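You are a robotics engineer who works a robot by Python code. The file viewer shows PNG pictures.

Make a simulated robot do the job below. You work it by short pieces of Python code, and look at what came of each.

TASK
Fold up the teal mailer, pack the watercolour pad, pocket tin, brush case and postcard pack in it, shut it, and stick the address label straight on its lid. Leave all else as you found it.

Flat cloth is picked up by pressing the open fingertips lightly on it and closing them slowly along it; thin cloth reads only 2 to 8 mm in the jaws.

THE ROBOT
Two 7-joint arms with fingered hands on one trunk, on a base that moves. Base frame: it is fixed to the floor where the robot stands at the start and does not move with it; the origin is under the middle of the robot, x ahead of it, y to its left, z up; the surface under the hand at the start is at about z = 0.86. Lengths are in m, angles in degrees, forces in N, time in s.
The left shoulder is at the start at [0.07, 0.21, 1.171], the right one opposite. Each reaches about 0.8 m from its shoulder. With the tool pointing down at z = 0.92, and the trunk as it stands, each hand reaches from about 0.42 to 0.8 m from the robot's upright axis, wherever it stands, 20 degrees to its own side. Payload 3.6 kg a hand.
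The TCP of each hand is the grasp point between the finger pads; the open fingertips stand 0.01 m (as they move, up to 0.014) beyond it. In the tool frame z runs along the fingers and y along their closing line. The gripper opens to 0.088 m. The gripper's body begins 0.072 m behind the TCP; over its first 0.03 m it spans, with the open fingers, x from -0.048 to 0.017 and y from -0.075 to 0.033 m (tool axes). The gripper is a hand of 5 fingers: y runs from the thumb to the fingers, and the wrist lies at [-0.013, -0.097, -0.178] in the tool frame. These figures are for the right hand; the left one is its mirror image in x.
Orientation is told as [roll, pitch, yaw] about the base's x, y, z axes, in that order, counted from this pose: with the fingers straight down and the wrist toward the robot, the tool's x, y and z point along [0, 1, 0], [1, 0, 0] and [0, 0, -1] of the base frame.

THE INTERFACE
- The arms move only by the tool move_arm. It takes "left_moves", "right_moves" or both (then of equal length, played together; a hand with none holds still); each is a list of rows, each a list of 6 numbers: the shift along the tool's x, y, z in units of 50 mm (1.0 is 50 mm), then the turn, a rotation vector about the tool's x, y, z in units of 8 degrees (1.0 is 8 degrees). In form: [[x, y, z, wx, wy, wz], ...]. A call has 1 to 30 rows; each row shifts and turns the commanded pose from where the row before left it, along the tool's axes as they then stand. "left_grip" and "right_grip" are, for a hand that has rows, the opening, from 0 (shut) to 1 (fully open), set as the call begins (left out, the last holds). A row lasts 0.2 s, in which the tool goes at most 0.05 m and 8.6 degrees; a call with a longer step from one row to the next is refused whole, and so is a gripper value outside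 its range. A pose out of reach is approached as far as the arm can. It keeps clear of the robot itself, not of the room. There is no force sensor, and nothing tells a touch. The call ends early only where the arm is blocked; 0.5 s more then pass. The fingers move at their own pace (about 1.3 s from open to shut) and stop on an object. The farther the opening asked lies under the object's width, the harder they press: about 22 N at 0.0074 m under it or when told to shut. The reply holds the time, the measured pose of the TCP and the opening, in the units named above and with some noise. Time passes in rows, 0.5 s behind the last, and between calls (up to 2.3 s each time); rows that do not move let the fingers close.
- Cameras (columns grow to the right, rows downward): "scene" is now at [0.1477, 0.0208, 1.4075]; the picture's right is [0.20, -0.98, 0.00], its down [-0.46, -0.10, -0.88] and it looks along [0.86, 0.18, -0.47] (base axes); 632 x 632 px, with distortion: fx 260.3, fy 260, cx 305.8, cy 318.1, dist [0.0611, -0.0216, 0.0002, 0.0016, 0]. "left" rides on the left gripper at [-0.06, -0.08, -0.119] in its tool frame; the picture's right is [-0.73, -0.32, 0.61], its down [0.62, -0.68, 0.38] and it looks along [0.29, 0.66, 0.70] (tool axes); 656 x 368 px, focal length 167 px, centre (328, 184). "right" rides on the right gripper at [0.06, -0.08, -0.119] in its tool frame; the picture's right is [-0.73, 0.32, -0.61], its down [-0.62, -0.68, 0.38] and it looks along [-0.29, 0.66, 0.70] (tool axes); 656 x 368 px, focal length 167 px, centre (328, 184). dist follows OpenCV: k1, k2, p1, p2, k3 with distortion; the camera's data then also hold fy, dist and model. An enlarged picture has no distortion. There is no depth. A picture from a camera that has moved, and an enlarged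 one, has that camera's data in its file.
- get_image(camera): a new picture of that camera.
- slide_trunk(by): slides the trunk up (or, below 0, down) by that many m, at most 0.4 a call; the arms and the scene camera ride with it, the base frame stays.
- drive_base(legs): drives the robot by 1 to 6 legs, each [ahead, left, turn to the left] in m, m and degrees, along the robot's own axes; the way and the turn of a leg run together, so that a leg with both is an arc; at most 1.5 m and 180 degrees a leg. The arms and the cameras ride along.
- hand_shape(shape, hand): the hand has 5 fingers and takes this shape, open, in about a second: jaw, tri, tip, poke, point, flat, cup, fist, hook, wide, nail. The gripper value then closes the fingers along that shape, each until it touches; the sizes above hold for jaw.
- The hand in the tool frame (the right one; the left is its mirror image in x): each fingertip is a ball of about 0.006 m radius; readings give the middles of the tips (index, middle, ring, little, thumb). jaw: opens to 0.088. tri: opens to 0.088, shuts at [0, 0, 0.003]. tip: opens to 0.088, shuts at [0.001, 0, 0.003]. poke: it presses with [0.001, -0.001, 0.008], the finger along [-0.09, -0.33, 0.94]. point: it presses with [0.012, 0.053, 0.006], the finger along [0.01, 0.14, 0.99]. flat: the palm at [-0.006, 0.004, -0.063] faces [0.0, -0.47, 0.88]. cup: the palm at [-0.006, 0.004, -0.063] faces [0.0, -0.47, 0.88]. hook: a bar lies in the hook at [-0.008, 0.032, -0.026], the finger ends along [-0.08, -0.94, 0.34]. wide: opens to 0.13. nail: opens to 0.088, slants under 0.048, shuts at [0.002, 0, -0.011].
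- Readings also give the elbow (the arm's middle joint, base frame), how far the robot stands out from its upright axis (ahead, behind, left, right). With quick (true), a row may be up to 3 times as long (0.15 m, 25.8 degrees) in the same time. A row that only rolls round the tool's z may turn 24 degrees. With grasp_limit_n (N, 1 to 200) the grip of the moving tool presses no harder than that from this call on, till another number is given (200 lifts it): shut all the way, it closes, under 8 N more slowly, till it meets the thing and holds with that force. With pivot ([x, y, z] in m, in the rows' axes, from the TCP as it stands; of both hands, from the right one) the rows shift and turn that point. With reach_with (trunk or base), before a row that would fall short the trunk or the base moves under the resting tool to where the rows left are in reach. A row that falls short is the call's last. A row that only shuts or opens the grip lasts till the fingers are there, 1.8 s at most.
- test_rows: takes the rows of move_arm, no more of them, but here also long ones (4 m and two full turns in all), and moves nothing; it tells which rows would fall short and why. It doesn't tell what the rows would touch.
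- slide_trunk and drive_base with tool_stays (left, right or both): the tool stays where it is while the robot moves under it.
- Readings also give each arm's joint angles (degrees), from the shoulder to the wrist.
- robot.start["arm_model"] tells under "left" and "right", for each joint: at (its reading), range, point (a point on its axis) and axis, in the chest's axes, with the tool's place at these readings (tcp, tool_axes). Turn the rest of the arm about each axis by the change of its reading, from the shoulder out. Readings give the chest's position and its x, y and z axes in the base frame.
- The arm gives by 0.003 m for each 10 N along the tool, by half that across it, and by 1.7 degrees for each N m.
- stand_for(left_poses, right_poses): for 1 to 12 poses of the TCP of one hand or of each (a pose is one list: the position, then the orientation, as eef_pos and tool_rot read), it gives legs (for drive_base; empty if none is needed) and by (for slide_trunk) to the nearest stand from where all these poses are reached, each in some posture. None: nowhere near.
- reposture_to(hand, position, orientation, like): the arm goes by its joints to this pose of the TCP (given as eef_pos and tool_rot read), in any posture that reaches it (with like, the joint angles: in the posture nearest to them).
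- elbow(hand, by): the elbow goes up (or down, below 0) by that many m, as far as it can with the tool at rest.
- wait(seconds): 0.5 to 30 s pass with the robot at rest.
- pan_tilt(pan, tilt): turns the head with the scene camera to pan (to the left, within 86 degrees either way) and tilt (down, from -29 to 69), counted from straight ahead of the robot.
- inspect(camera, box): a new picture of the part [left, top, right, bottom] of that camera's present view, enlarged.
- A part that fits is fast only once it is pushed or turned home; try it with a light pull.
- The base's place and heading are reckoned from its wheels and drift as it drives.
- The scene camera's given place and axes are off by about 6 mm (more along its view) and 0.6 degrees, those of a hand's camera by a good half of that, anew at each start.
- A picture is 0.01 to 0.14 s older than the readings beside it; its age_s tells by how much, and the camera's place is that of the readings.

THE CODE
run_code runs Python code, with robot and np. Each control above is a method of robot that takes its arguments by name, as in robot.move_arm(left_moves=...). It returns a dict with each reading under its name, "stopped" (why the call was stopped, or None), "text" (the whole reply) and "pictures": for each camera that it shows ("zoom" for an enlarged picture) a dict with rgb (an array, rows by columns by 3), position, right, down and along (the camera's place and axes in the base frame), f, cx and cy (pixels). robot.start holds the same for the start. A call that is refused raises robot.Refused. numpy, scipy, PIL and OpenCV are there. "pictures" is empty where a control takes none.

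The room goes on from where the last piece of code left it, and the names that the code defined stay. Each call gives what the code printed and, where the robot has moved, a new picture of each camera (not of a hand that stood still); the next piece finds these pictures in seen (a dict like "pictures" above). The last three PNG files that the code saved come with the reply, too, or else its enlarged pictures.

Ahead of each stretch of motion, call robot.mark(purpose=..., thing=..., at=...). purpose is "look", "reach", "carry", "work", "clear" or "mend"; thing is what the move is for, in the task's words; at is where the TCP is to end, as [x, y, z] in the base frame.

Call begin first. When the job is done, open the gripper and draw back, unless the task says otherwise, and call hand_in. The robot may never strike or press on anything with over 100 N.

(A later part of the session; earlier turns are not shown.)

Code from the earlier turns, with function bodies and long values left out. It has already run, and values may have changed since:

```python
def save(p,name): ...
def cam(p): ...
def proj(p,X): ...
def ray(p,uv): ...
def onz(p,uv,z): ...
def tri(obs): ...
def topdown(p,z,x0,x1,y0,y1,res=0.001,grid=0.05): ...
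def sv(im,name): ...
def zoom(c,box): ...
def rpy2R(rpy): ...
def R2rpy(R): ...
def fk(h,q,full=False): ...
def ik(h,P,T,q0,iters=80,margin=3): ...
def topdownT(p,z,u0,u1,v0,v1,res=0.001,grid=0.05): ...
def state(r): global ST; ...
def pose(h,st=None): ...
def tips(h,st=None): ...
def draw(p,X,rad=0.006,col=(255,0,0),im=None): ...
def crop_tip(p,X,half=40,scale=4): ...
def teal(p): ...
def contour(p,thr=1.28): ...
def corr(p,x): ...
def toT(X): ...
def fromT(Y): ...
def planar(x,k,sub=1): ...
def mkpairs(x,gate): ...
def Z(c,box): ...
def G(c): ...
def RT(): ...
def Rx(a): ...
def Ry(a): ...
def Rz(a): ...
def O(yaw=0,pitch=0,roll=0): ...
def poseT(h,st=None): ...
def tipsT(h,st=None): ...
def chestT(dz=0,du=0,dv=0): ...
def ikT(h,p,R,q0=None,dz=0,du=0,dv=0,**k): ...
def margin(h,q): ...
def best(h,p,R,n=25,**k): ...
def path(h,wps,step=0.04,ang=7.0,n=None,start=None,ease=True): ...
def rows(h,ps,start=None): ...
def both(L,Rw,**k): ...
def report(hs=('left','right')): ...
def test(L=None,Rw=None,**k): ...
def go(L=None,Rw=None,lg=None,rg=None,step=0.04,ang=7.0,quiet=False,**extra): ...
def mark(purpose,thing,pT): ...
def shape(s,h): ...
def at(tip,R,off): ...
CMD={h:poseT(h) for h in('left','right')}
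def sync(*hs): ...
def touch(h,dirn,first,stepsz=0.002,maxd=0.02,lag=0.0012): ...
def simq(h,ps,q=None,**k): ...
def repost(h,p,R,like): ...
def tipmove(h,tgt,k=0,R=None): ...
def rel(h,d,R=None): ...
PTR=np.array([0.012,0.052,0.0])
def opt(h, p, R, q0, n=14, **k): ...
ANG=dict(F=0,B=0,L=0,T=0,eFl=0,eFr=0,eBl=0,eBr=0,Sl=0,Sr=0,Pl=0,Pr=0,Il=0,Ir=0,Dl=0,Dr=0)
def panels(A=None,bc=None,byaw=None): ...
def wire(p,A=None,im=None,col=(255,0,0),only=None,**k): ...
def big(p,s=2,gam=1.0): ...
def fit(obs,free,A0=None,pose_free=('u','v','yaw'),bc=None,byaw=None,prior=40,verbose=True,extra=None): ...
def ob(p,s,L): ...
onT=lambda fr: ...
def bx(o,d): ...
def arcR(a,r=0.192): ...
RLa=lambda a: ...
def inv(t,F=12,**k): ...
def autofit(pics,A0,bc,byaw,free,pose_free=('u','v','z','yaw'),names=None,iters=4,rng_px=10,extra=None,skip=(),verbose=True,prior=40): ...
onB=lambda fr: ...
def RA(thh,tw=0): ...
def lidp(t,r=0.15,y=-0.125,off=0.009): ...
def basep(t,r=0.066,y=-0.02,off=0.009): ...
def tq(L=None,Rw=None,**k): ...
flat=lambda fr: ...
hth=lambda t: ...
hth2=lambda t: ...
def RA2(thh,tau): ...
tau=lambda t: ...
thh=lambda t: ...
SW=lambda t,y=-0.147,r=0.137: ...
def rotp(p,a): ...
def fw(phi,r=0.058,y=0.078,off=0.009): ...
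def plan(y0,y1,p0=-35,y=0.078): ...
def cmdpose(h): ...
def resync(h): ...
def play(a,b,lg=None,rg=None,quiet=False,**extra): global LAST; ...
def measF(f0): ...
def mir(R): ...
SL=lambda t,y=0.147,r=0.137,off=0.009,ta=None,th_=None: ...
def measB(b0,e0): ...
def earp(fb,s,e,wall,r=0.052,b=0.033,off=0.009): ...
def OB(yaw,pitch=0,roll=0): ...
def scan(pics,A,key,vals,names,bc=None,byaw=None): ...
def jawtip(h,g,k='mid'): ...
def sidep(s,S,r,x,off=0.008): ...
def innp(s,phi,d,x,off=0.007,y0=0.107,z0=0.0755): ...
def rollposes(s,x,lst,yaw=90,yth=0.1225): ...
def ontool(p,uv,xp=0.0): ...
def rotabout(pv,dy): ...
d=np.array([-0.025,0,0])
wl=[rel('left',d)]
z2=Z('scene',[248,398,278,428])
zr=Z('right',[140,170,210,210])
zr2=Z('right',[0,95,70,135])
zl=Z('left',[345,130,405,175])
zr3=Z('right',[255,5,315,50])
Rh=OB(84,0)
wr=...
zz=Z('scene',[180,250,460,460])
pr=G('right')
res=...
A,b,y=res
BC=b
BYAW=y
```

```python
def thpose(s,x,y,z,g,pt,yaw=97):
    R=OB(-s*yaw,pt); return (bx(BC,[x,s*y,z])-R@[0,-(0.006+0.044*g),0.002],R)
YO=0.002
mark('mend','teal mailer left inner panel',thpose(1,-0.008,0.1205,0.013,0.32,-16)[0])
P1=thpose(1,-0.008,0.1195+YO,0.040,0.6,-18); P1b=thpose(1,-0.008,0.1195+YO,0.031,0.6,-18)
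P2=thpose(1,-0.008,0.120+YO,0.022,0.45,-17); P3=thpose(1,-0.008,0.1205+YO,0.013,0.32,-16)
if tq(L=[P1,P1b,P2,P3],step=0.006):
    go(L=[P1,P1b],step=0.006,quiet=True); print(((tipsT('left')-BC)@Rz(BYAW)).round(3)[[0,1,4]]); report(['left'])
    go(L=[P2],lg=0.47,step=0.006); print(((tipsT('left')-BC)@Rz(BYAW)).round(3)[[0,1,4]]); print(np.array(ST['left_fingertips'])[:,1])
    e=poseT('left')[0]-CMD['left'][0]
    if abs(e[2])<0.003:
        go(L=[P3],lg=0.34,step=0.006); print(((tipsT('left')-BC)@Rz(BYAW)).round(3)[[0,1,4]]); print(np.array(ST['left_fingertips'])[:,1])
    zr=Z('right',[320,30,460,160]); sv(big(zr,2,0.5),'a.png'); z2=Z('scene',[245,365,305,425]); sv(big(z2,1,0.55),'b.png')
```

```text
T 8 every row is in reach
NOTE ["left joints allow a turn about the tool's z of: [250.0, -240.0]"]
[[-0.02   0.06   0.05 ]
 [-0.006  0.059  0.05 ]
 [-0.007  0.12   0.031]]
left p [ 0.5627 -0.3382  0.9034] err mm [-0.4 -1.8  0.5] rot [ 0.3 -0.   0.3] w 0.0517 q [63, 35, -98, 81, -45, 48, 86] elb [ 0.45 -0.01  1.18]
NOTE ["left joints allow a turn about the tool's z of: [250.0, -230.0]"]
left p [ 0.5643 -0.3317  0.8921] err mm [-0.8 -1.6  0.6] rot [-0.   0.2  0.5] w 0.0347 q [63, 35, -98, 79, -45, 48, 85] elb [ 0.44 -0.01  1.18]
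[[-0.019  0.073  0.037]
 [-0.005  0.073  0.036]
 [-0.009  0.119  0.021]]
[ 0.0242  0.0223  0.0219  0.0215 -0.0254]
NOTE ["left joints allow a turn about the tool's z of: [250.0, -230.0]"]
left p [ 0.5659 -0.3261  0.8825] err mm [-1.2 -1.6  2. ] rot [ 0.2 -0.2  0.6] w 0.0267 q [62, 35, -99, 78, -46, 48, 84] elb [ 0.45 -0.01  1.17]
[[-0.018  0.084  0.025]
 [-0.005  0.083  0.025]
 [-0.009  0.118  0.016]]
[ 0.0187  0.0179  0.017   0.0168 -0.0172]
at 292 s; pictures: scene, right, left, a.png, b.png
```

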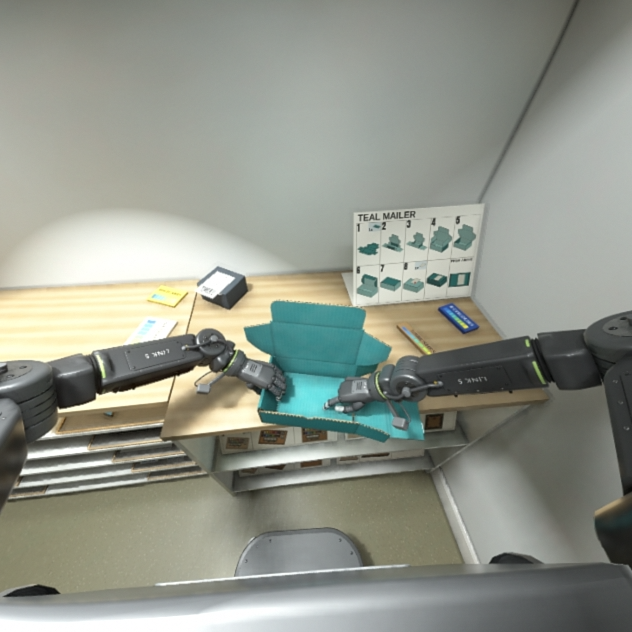

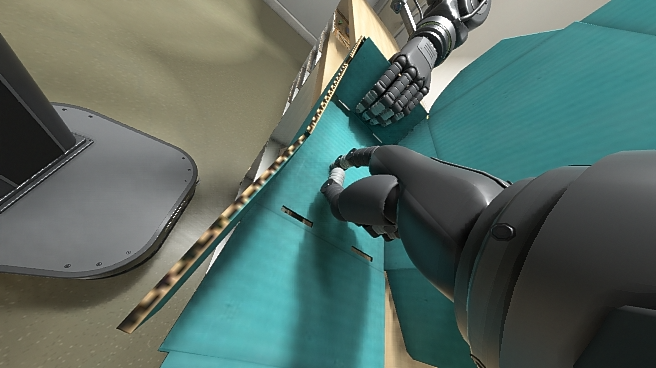

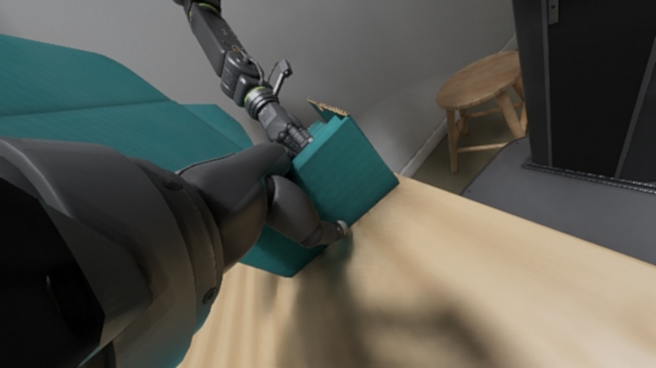

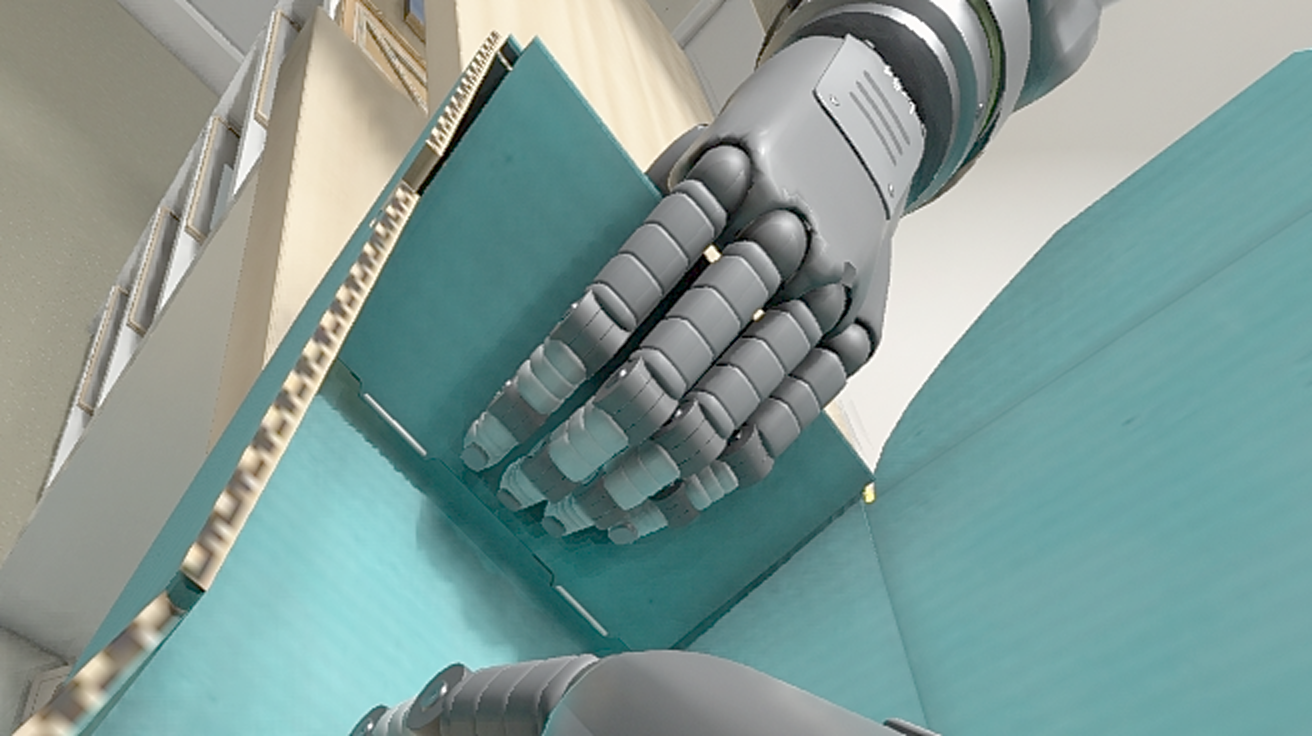

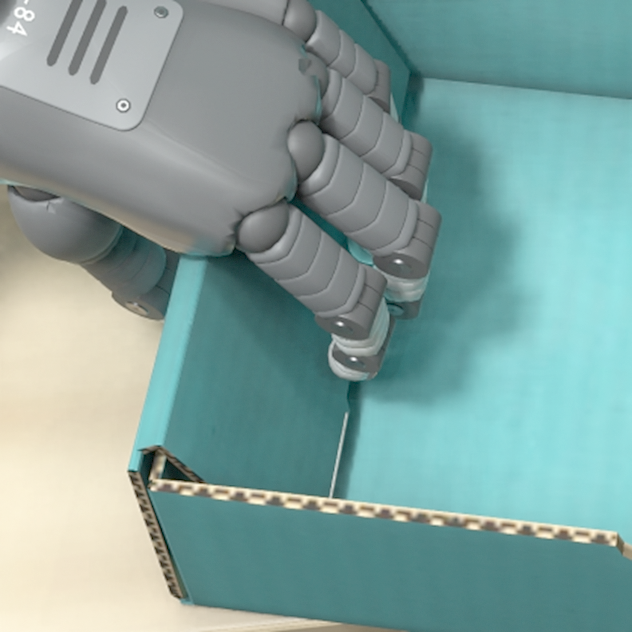

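```python
P4=thpose(1,-0.008,0.1205+YO,0.009,0.22,-17)
print((P4[0]-CMD['left'][0])@Rz(BYAW))
go(L=[P4],lg=0.24,step=0.004); print(((tipsT('left')-BC)@Rz(BYAW)).round(3)[[0,1,4]]); print(np.array(ST['left_fingertips'])[:,1])
zr=Z('right',[320,30,460,160]); sv(big(zr,2,0.5),'a.png'); z2=Z('scene',[245,365,305,425]); sv(big(z2,1,0.55),'b.png'); zl=Z('left',[240,100,400,260]); sv(big(zl,1,0.5),'c.png')
```

```text
[ 0.0005  0.0043 -0.005 ]
NOTE ["left joints allow a turn about the tool's z of: [250.0, -240.0]"]
left p [ 0.5671 -0.322   0.8771] err mm [-1.4 -1.6  1.6] rot [ 0.9 -0.4  0.3] w 0.018 q [61, 34, -98, 76, -45, 49, 82] elb [ 0.44 -0.02  1.17]
[[-0.018  0.094  0.018]
 [-0.003  0.094  0.018]
 [-0.009  0.117  0.013]]
[ 0.0125  0.0115  0.0145  0.0162 -0.0118]
at 293 s; pictures: scene, left, a.png, b.png, c.png
```

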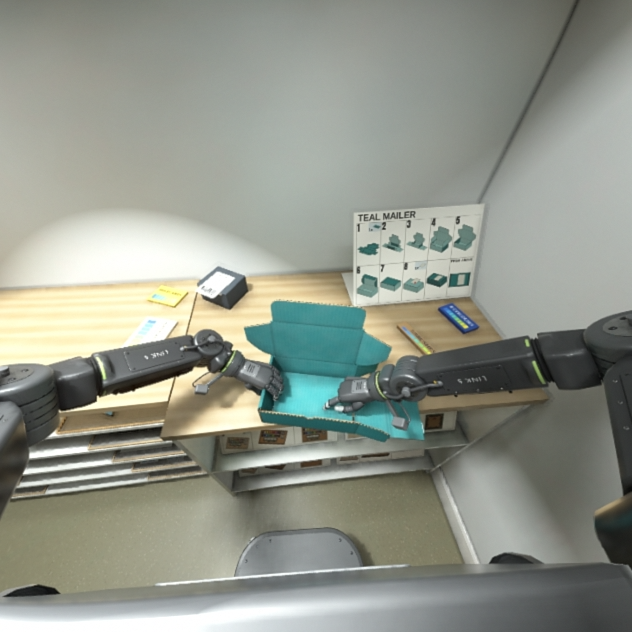

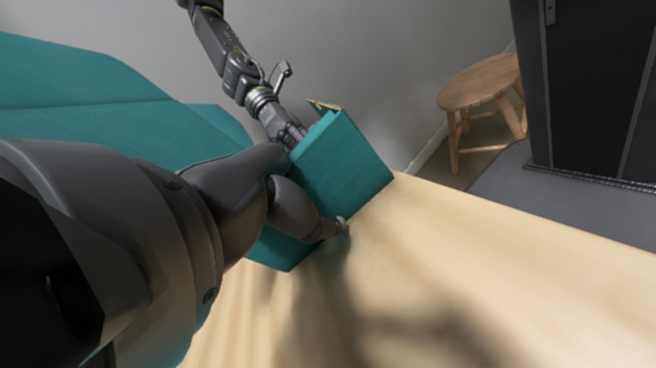

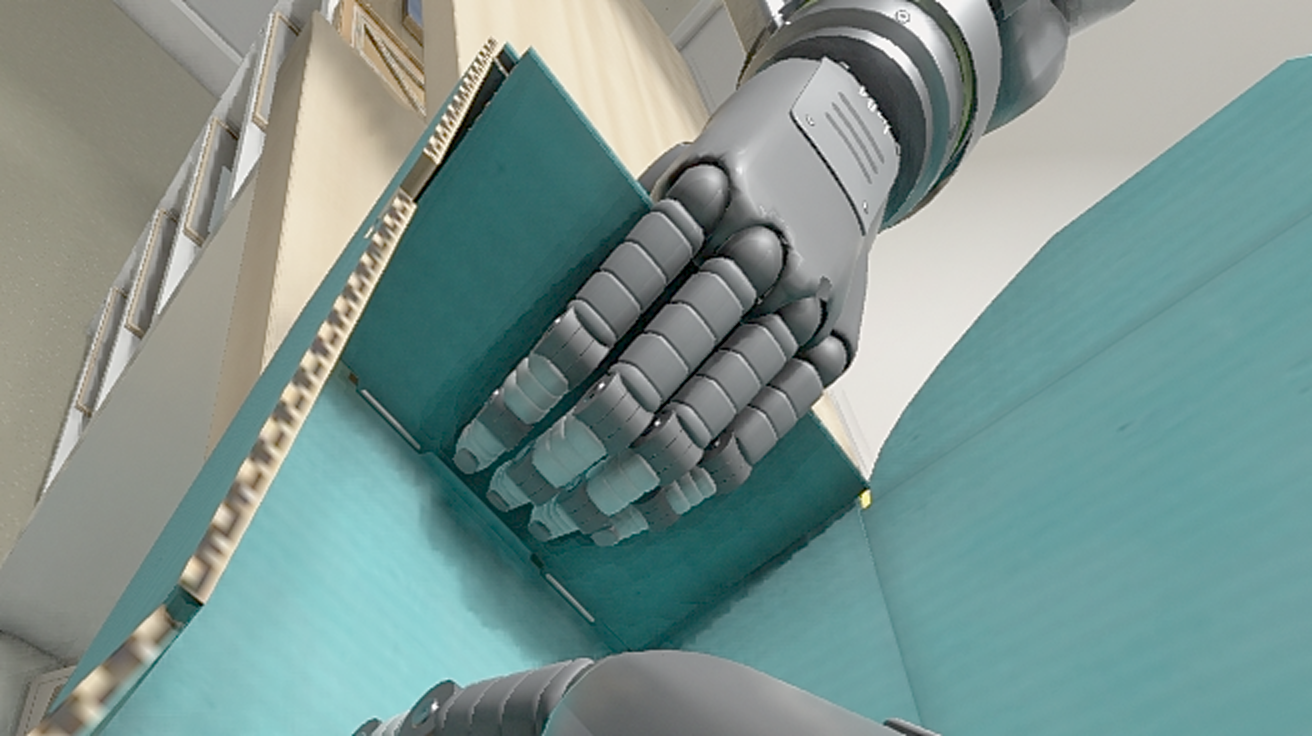

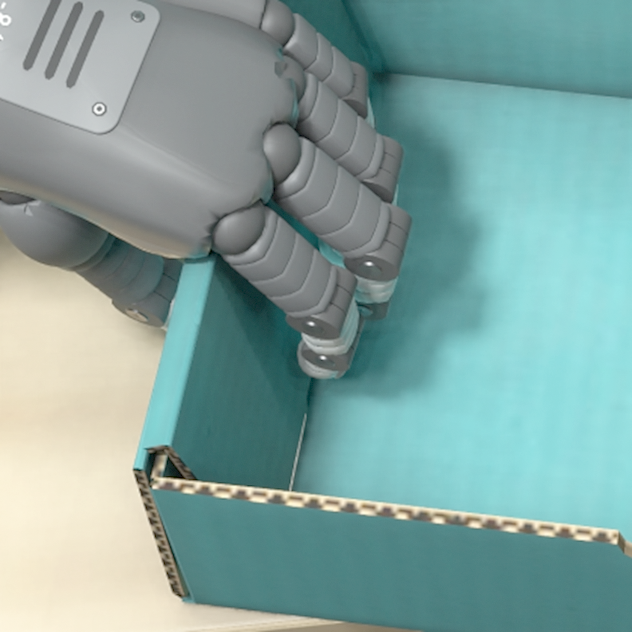

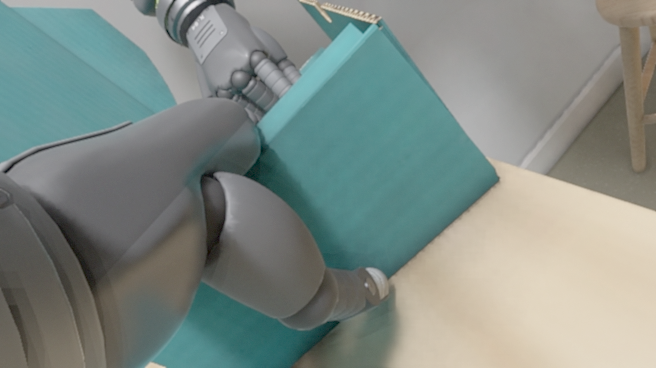

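```python
p,R=CMD['left']; P5=(p+Rz(BYAW)@[0,0.001,-0.005],R)
go(L=[P5],step=0.004); print(((tipsT('left')-BC)@Rz(BYAW)).round(3)[[0,1,4]]); print(np.array(ST['left_fingertips'])[:,1])
z2a=Z('scene',[250,390,286,426])
P6=(P5[0]+Rz(BYAW)@[0,0.003,0],R)
play([P6]*2,None,lg=0.13); print(((tipsT('left')-BC)@Rz(BYAW)).round(3)[[0,1,4]]); print(np.array(ST['left_fingertips'])[:,1])
zr=Z('right',[325,85,405,150]); sv(big(zr,2,0.45),'a.png'); z2=Z('scene',[250,390,286,426]); sv(np.hstack([big(z2a,1,0.55),big(z2,1,0.55)]),'b.png')
```

```text
NOTE ["left joints allow a turn about the tool's z of: [250.0, -240.0]"]
left p [ 0.5661 -0.3223  0.8769] err mm [-2.6 -2.9  6.4] rot [ 0.3 -0.4  0.3] w 0.0188 q [61, 34, -98, 75, -44, 49, 81] elb [ 0.45 -0.02  1.16]
[[-0.019  0.09   0.018]
 [-0.004  0.091  0.018]
 [-0.01   0.119  0.011]]
[ 0.0164  0.0136  0.0145  0.0136 -0.0142]
NOTE ["left joints allow a turn about the tool's z of: [250.0, -240.0]"]
left p [ 0.5678 -0.3209  0.8749] err mm [-1.5 -4.4  4.4] rot [ 1.8 -0.9 -0. ] w 0.0123 q [62, 34, -99, 76, -46, 49, 82] elb [ 0.45 -0.01  1.17]
[[-0.016  0.1    0.015]
 [-0.002  0.099  0.016]
 [-0.009  0.118  0.011]]
[ 0.0084  0.0079  0.0088  0.0112 -0.011 ]
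at 296 s; pictures: scene, left, a.png, b.png
```

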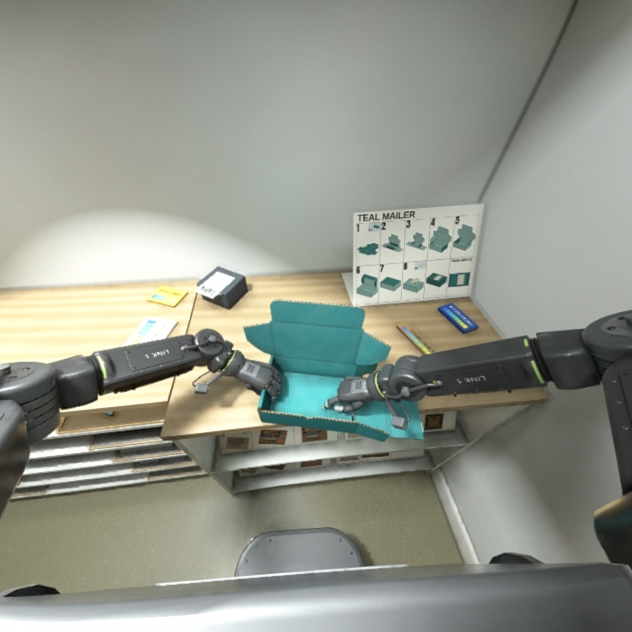

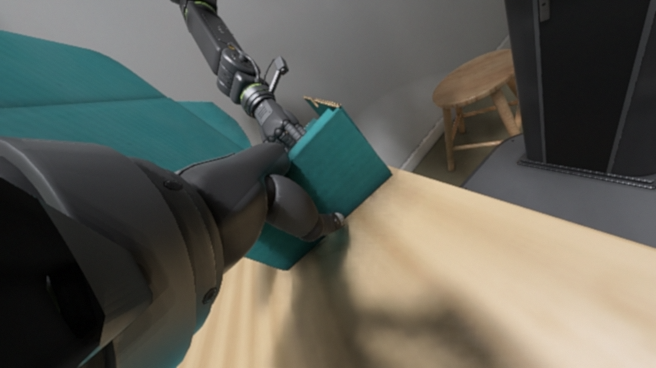

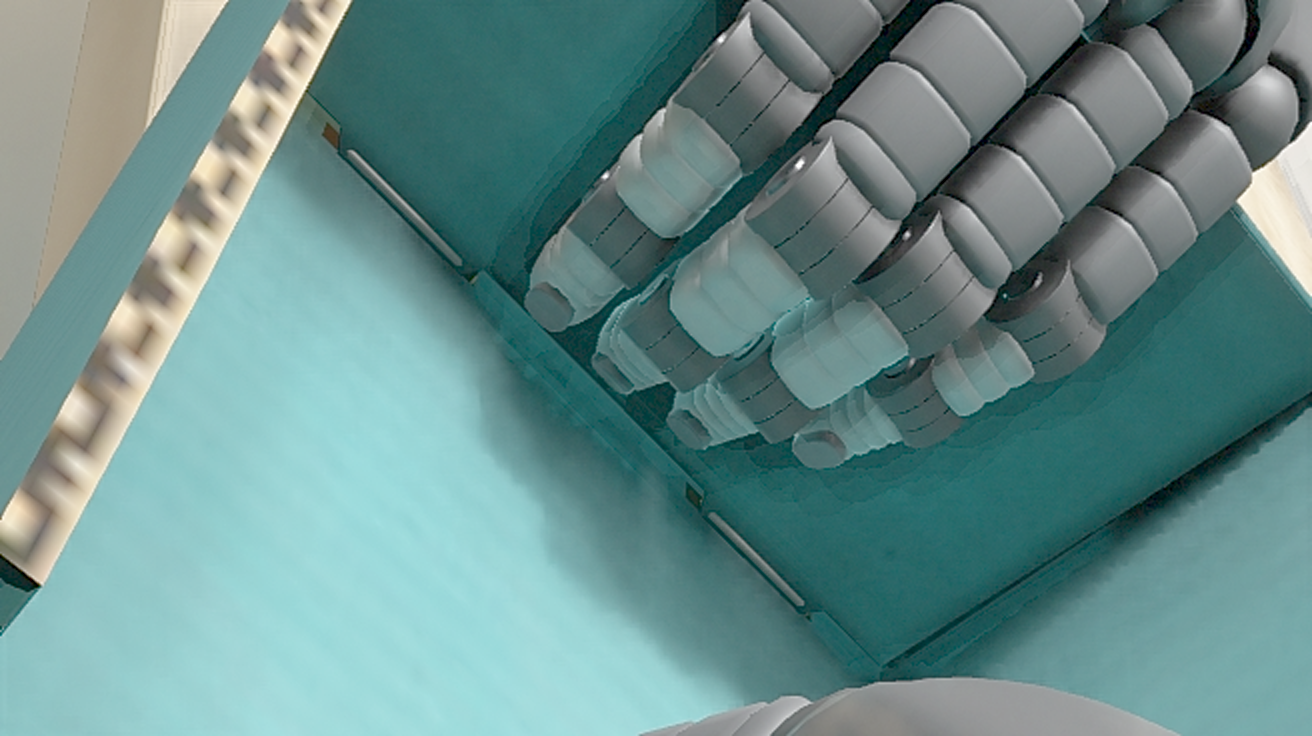

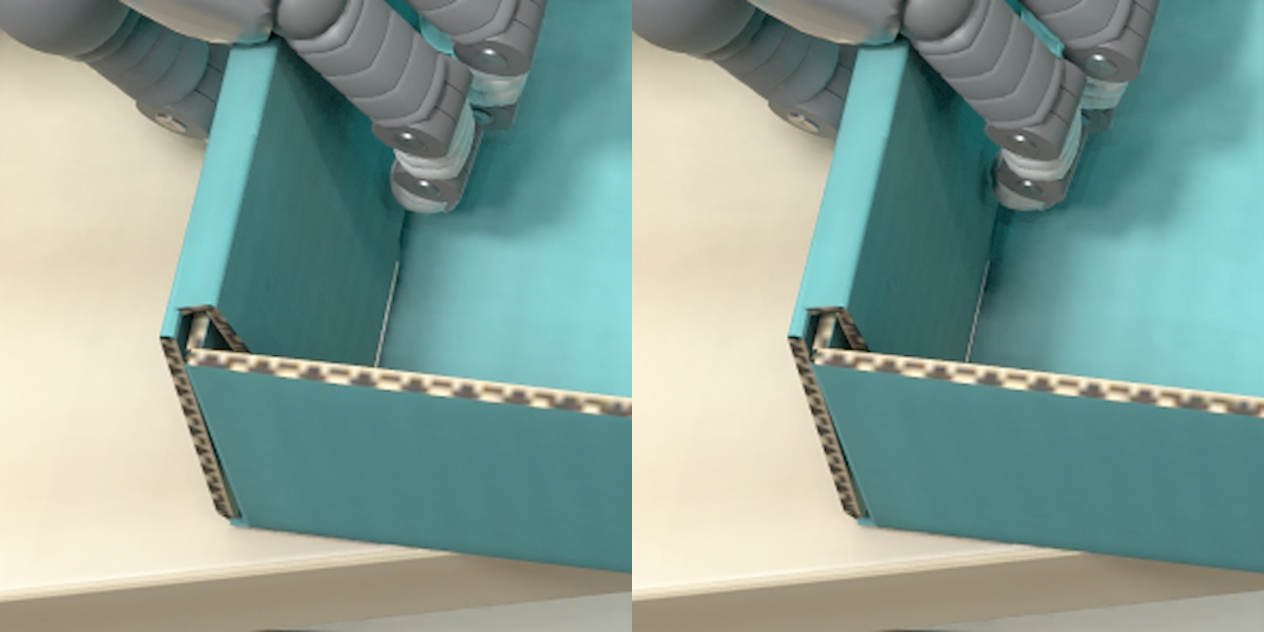

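```python
p,R=CMD['left']; P7=(p+Rz(BYAW)@[0,-0.001,-0.001],R)
play([P7]*2,None,lg=0.06); print(((tipsT('left')-BC)@Rz(BYAW)).round(3)[[0,1,4]]); print(np.array(ST['left_fingertips'])[:,1])
zr=Z('right',[325,85,405,150]); sv(big(zr,2,0.45),'a.png'); z2b=Z('scene',[250,390,286,426]); sv(np.hstack([big(z2,1,0.55),big(z2b,1,0.55)]),'b.png')
```

```text
NOTE ["left joints allow a turn about the tool's z of: [250.0, -240.0]"]
left p [ 0.5677 -0.3209  0.8749] err mm [-1.4 -3.4  5.4] rot [ 1.9 -0.8  0.1] w 0.0108 q [62, 34, -99, 76, -46, 49, 82] elb [ 0.45 -0.02  1.17]
[[-0.016  0.101  0.014]
 [-0.002  0.101  0.016]
 [-0.009  0.118  0.01 ]]
[ 0.0069  0.006   0.0059  0.0115 -0.0114]
at 297 s; pictures: scene, right, left, a.png, b.png
```

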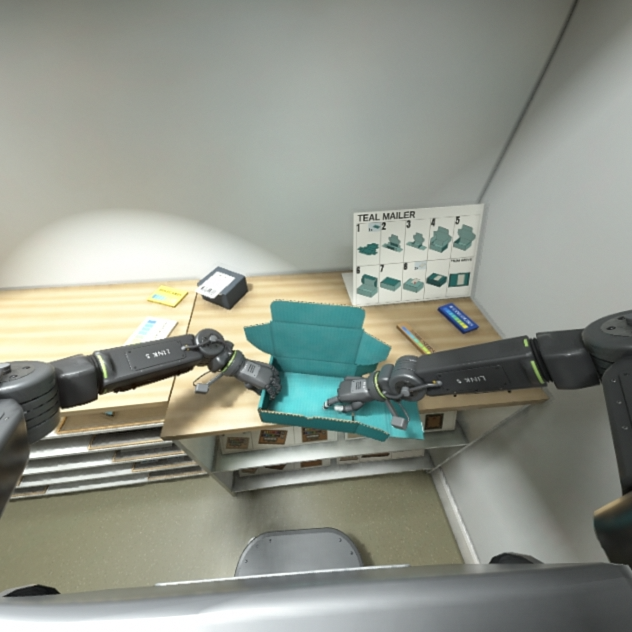

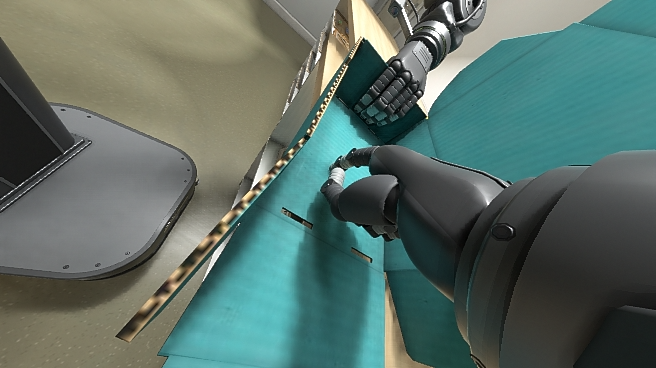

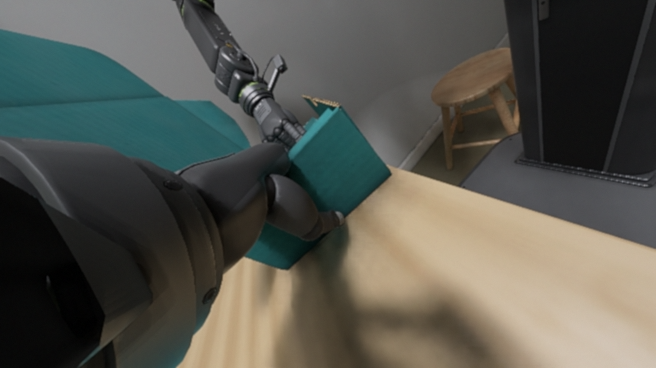

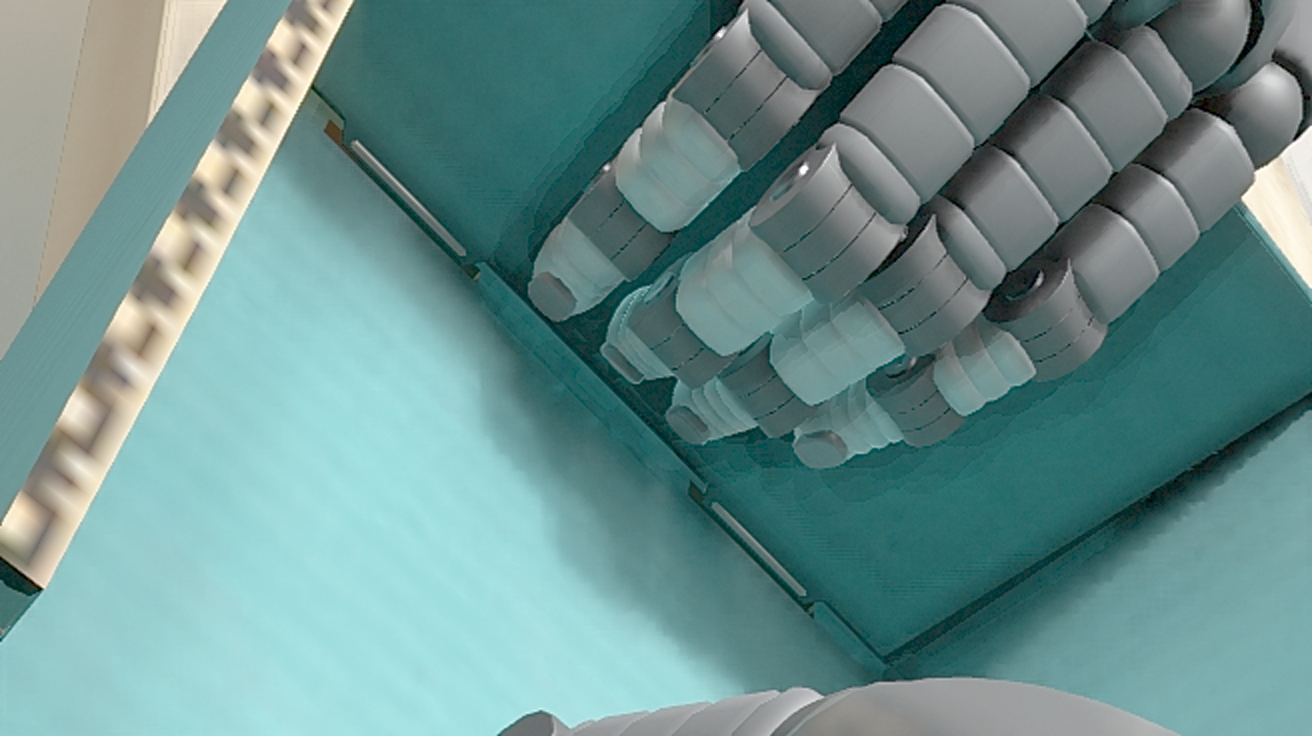

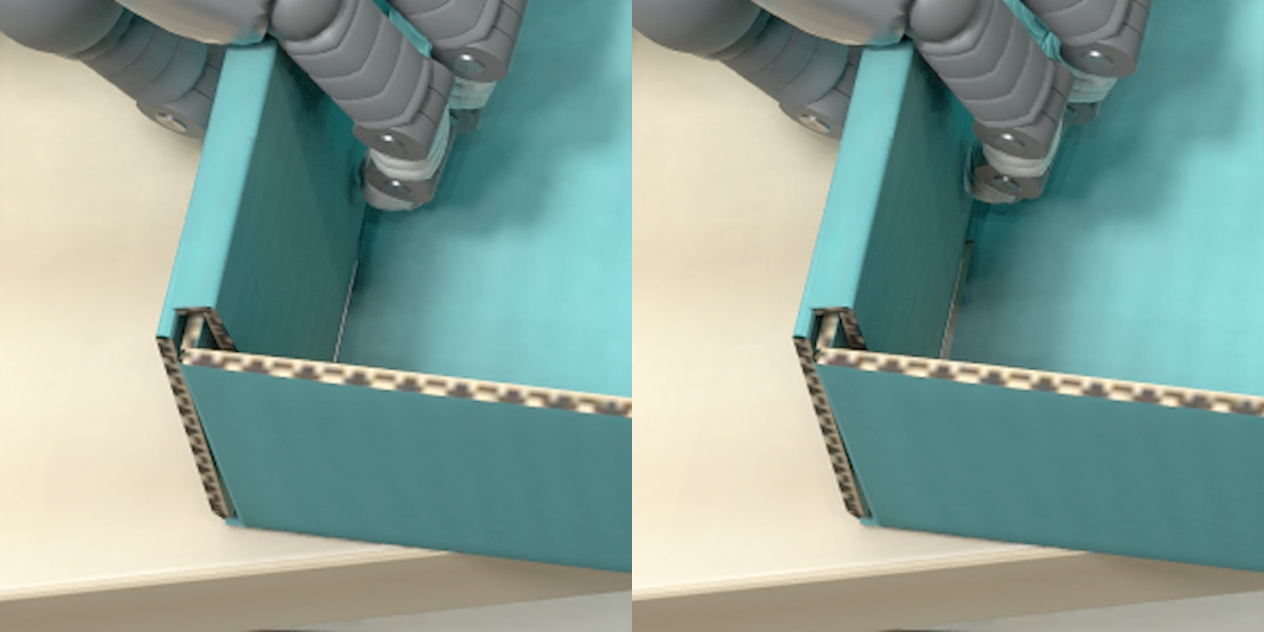

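```python
p,R=CMD['left']; R2=OB(-97,-11); P8=(p+R@[0,0,0.002]-R2@[0,0,0.002]+Rz(BYAW)@[0,0.001,-0.002],R2)
play(path('left',[P8],n=3),None); print(((tipsT('left')-BC)@Rz(BYAW)).round(3)[[0,1,4]]); print(np.array(ST['left_fingertips'])[:,1])
zr=Z('right',[325,85,405,150]); sv(big(zr,2,0.45),'a.png'); z2c=Z('scene',[250,390,286,426]); sv(np.hstack([big(z2b,1,0.55),big(z2c,1,0.55)]),'b.png')
```

```text
NOTE ["left joints allow a turn about the tool's z of: [250.0, -50.0]"]
left p [ 0.5689 -0.3189  0.8738] err mm [-0.4 -2.2  6.3] rot [-0.3  0.   0. ] w 0.0094 q [64, 34, -102, 78, -49, 46, 87] elb [ 0.45 -0.02  1.18]
[[-0.015  0.102  0.013]
 [-0.001  0.101  0.014]
 [-0.01   0.117  0.011]]
[ 0.0085  0.0078  0.0065  0.009  -0.0072]
at 298 s; pictures: scene, left, a.png, b.png
```

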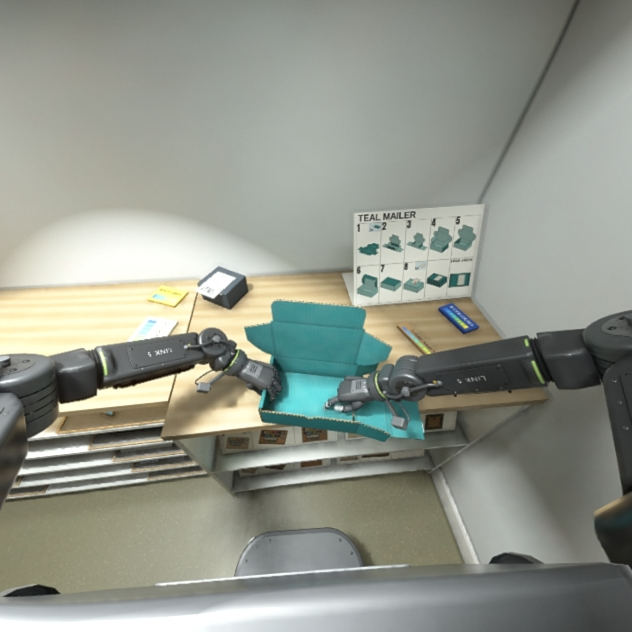

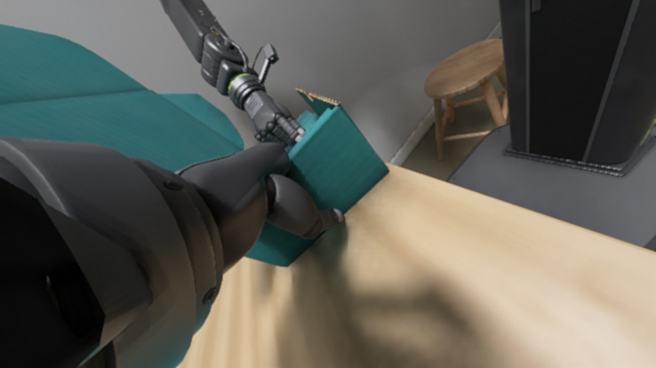

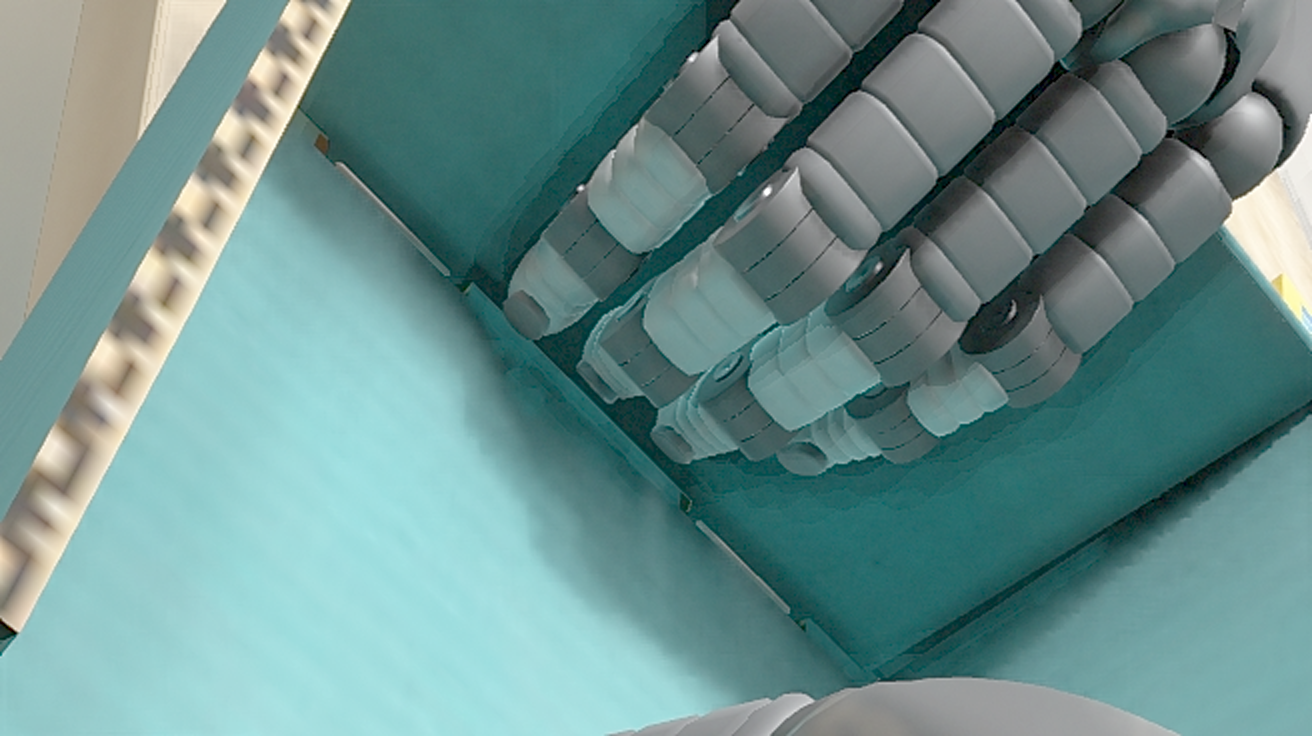

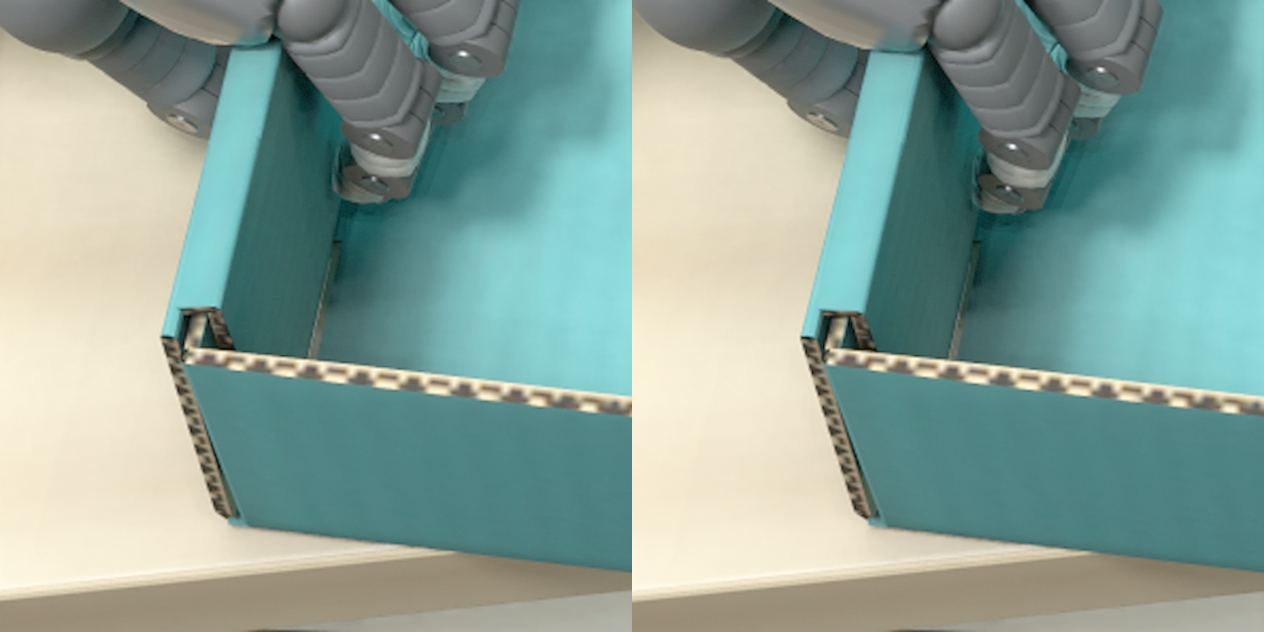

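```python
ANG.update({'Sl':90,'Pl':90,'Il':90})
zz=Z('scene',[180,250,460,460]); pr=G('right')
res=autofit([zz,pr],{**ANG},BC,BYAW,['B','F','L','eBr','eFr','Dr'],pose_free=('u','v','yaw'),iters=5,rng_px=8)
A,b,y=res; BC=b; BYAW=y; ANG.update(A)
h0=tipsT('right')[0]
appr=[at([h0[0],h0[1],0.880],CMD['right'][1],PTR)+(0.02,),at(bx(BC,[0.0,-0.17,0.04]),OB(82,-4),PTR),at(bx(BC,[0.07,-0.20,0.045]),OB(82,-8),PTR),at(bx(BC,[0.115,-0.187,0.047]),OB(80,-10),PTR)]
tb=[(-42,80,-10),(-27,80,-10),(0,80,-10),(20,80,-9),(40,77,-8),(65,67,-6),(90,53,-5),(115,39,-4),(140,26,-3),(158,17,-3),(170,13,-3)]
sb=[at(earp('B',-1,e,90,0.053,0.045),OB(yw,pt),PTR) for e,yw,pt in tb]
tf=[(-28,86),(-9,86),(15,86),(40,86),(65,87),(90,89),(115,92),(140,96),(158,98),(170,99)]
sf=[at(earp('F',-1,e,89,0.050,0.053),OB(yw,-2),PTR) for e,yw in tf]
for p,R in sb+sf: print((Rz(-BYAW)@(p+R@PTR-BC)).round(3),end=' ')
print(); print(tq(Rw=appr+sb))
q=simq('right',path('right',appr+sb))
```

```text
{'B': 91.3, 'F': 89.1, 'L': -1.2, 'eBr': -28.6, 'eFr': -9.4, 'Dr': 17.2} [ 0.555  -0.4288  0.86  ] -12.51 n 385 med 0.73
[ 0.114 -0.144  0.045] [ 0.104 -0.154  0.045] [ 0.081 -0.164  0.045] [ 0.062 -0.163  0.045] [ 0.045 -0.157  0.045] [ 0.028 -0.141  0.045] [ 0.019 -0.12   0.045] [ 0.02  -0.096  0.045] [ 0.031 -0.076  0.045] [ 0.044 -0.065  0.045] [ 0.054 -0.06   0.045] [-0.104 -0.15   0.052] [-0.09  -0.158  0.053] [-0.069 -0.161  0.053] [-0.048 -0.155  0.053] [-0.031 -0.14   0.054] [-0.023 -0.119  0.054] [-0.024 -0.098  0.054] [-0.034 -0.078  0.054] [-0.046 -0.068  0.053] [-0.055 -0.063  0.053] 
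  T 21 right hand would fall short: row 19, 20, 21 (row 19: joint 5, 7 at its end (1 is at the shoulder); short by 0.014 m and 7.0 degrees; another posture of the arm reaches the last pose; with reach_with the robot looks for a place from which the rows are in reach)
False
0 [  82   47 -130  105  -98   11  162] 0.0 [ 0.39 -0.79  1.25]
3 [  75   66 -118  104  -61   22  114] 0.0 [ 0.31 -0.85  1.25]
6 [  65   64 -102   79  -36   42   84] 0.0 [ 0.31 -0.84  1.23]
9 [  65   61 -102   80  -35   37   86] 0.0 [ 0.33 -0.83  1.22]
12 [  91   64 -140  109  -63    2  132] 0.0 [ 0.32 -0.85  1.28]
15 [  84   61 -134  121   -1  -30   85] 0.0 [ 0.33 -0.84  1.26]
18 [  77   50 -125  124    6  -58  100] 0.0 [ 0.38 -0.8   1.24]
20 [  74   43 -121  121   11  -67  106] 0.0 [ 0.4  -0.77  1.22]
at 298 s; pictures: scene, 584_zoom.png
```

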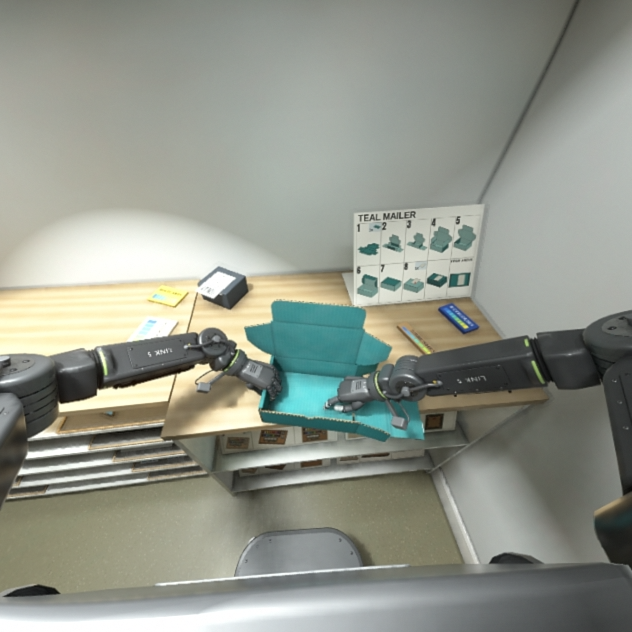

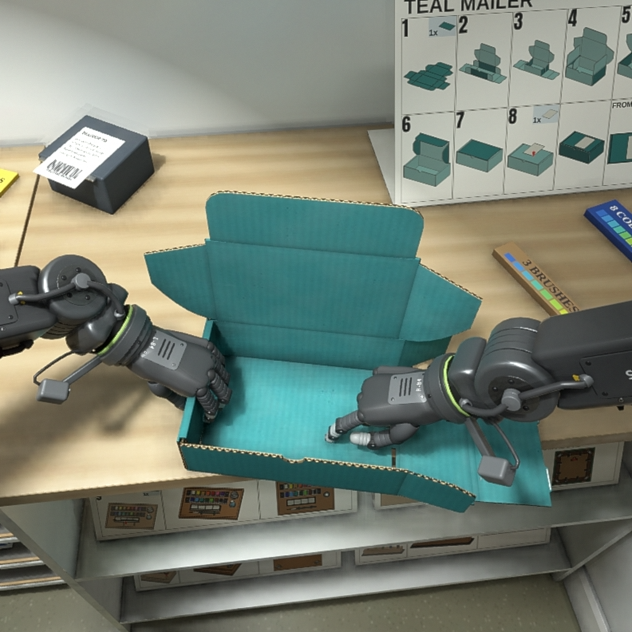

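```python
def tqs(L=None,Rw=None,**k):
    a,b=both(L,Rw,**k); kw={}
    for nm,ps in(('left',a),('right',b)):
        if ps:
            if len(ps)>30: ps=[ps[int(round(i))] for i in np.linspace(0,len(ps)-1,30)]
            kw[nm+'_moves']=rows(nm,ps)
    r=robot.test_rows(**kw); return 'every row' in r['text'],r
for dp in (-4,-8,-12,-16,-20,4,8):
    wts=[0,0,0.3,0.7,1,1,1,0.7,0.3,0,0]
    sb_=[at(earp('B',-1,e,90,0.053,0.045),OB(yw,pt+dp*w_),PTR) for (e,yw,pt),w_ in zip(tb,wts)]
    ok,r=tqs(Rw=appr+sb_); print(dp,ok,r['text'].split('\n')[0][:150])
print(r['text']); print([k for k in r.keys()])
```

```text
-4 True every row is in reach
-8 True every row is in reach
-12 True every row is in reach
-16 True every row is in reach
-20 True every row is in reach
4 False right hand would fall short: row 19, 20, 21 (row 19: joint 5, 7 at its end (1 is at the shoulder); short by 0.015 m and 7.0 degrees; another posture o
8 False right hand would fall short: row 19, 20, 21 (row 19: joint 5, 7 at its end (1 is at the shoulder); short by 0.016 m and 7.0 degrees; another posture o
right hand would fall short: row 19, 20, 21 (row 19: joint 5, 7 at its end (1 is at the shoulder); short by 0.016 m and 7.0 degrees; another posture of the arm reaches the last pose; with reach_with the robot looks for a place from which the rows are in reach)
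right fingertips at the last pose, as now bent (base frame): [[0.749, -0.206, 0.904], [0.702, -0.249, 0.949], [0.706, -0.262, 0.953], [0.71, -0.271, 0.956], [0.723, -0.214, 0.925]]
['stopped', 'text', 'right hand would fall short', 'right fingertips at the last pose, as now bent (base frame)', 'pictures']
at 298 s; pictures: scene
```

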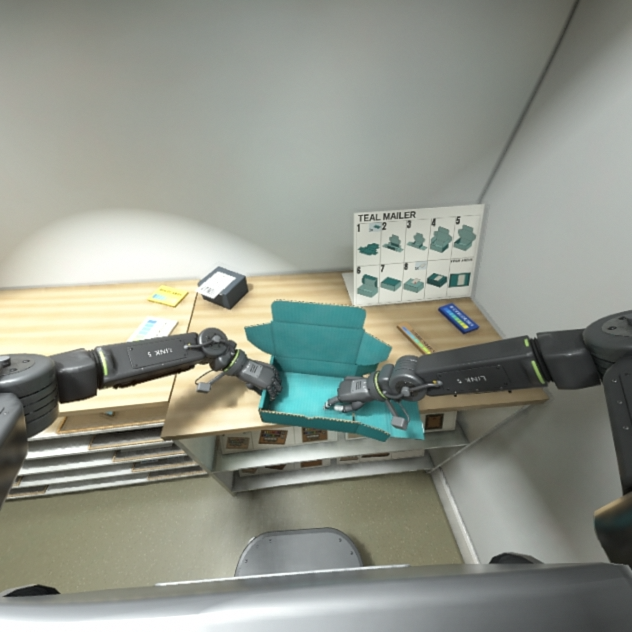

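```python
sb=[at(earp('B',-1,e,90,0.053,0.045),OB(yw,pt-10*w_),PTR) for (e,yw,pt),w_ in zip(tb,wts)]
mark('reach','teal mailer right back ear',sb[0][0])
wl=[rel('left',[0,0,-0.001])]
if go(L=wl,Rw=appr+[sb[0]+(0.02,)]):
    print((Rz(-BYAW)@(tipsT('right')[0]-BC)).round(3))
    if tq(Rw=sb[1:],step=0.022):
        mark('work','teal mailer right back ear',sb[-1][0])
        go(Rw=sb[1:],step=0.022)
        print((Rz(-BYAW)@(tipsT('right')[0]-BC)).round(3)); report(['left'])
        zz=Z('scene',[180,250,460,460]); sv(wire(zz,{'eBr':170}),'a.png')
```

```text
NOTE ["left joints allow a turn about the tool's z of: [250.0, -200.0]", "right joints allow a turn about the tool's z of: [230.0, -60.0]"]
left p [ 0.5691 -0.319   0.8737] err mm [-0.2 -2.2  7.2] rot [-0.3 -0.1  0. ] w 0.0093 q [64, 34, -102, 78, -49, 46, 87] elb [ 0.45 -0.01  1.18]
right p [ 0.625  -0.6486  0.8961] err mm [-1.8 -2.7  0.1] rot [-0.2 -0.1  0.2] w 0.0806 q [64, 56, -97, 74, -38, 40, 90] elb [ 0.35 -0.82  1.21]
[ 0.114 -0.146  0.045]
  T 15 every row is in reach
NOTE ["right joints allow a turn about the tool's z of: [10.0, -70.0]"]
right p [ 0.544  -0.5118  0.9001] err mm [ 1.2 -0.4 -2.2] rot [ 0.2 -0.1  0.3] w 0.0806 q [63, 47, -108, 122, 10, -69, 96] elb [ 0.37 -0.79  1.19]
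[ 0.056 -0.06   0.043]
left p [ 0.5692 -0.3188  0.8737] err mm [-0.2 -2.1  7.2] rot [-0.3 -0.1 -0.1] w 0.0093 q [64, 34, -102, 78, -49, 46, 87] elb [ 0.45 -0.01  1.18]
at 305 s; pictures: scene, right, a.png
```

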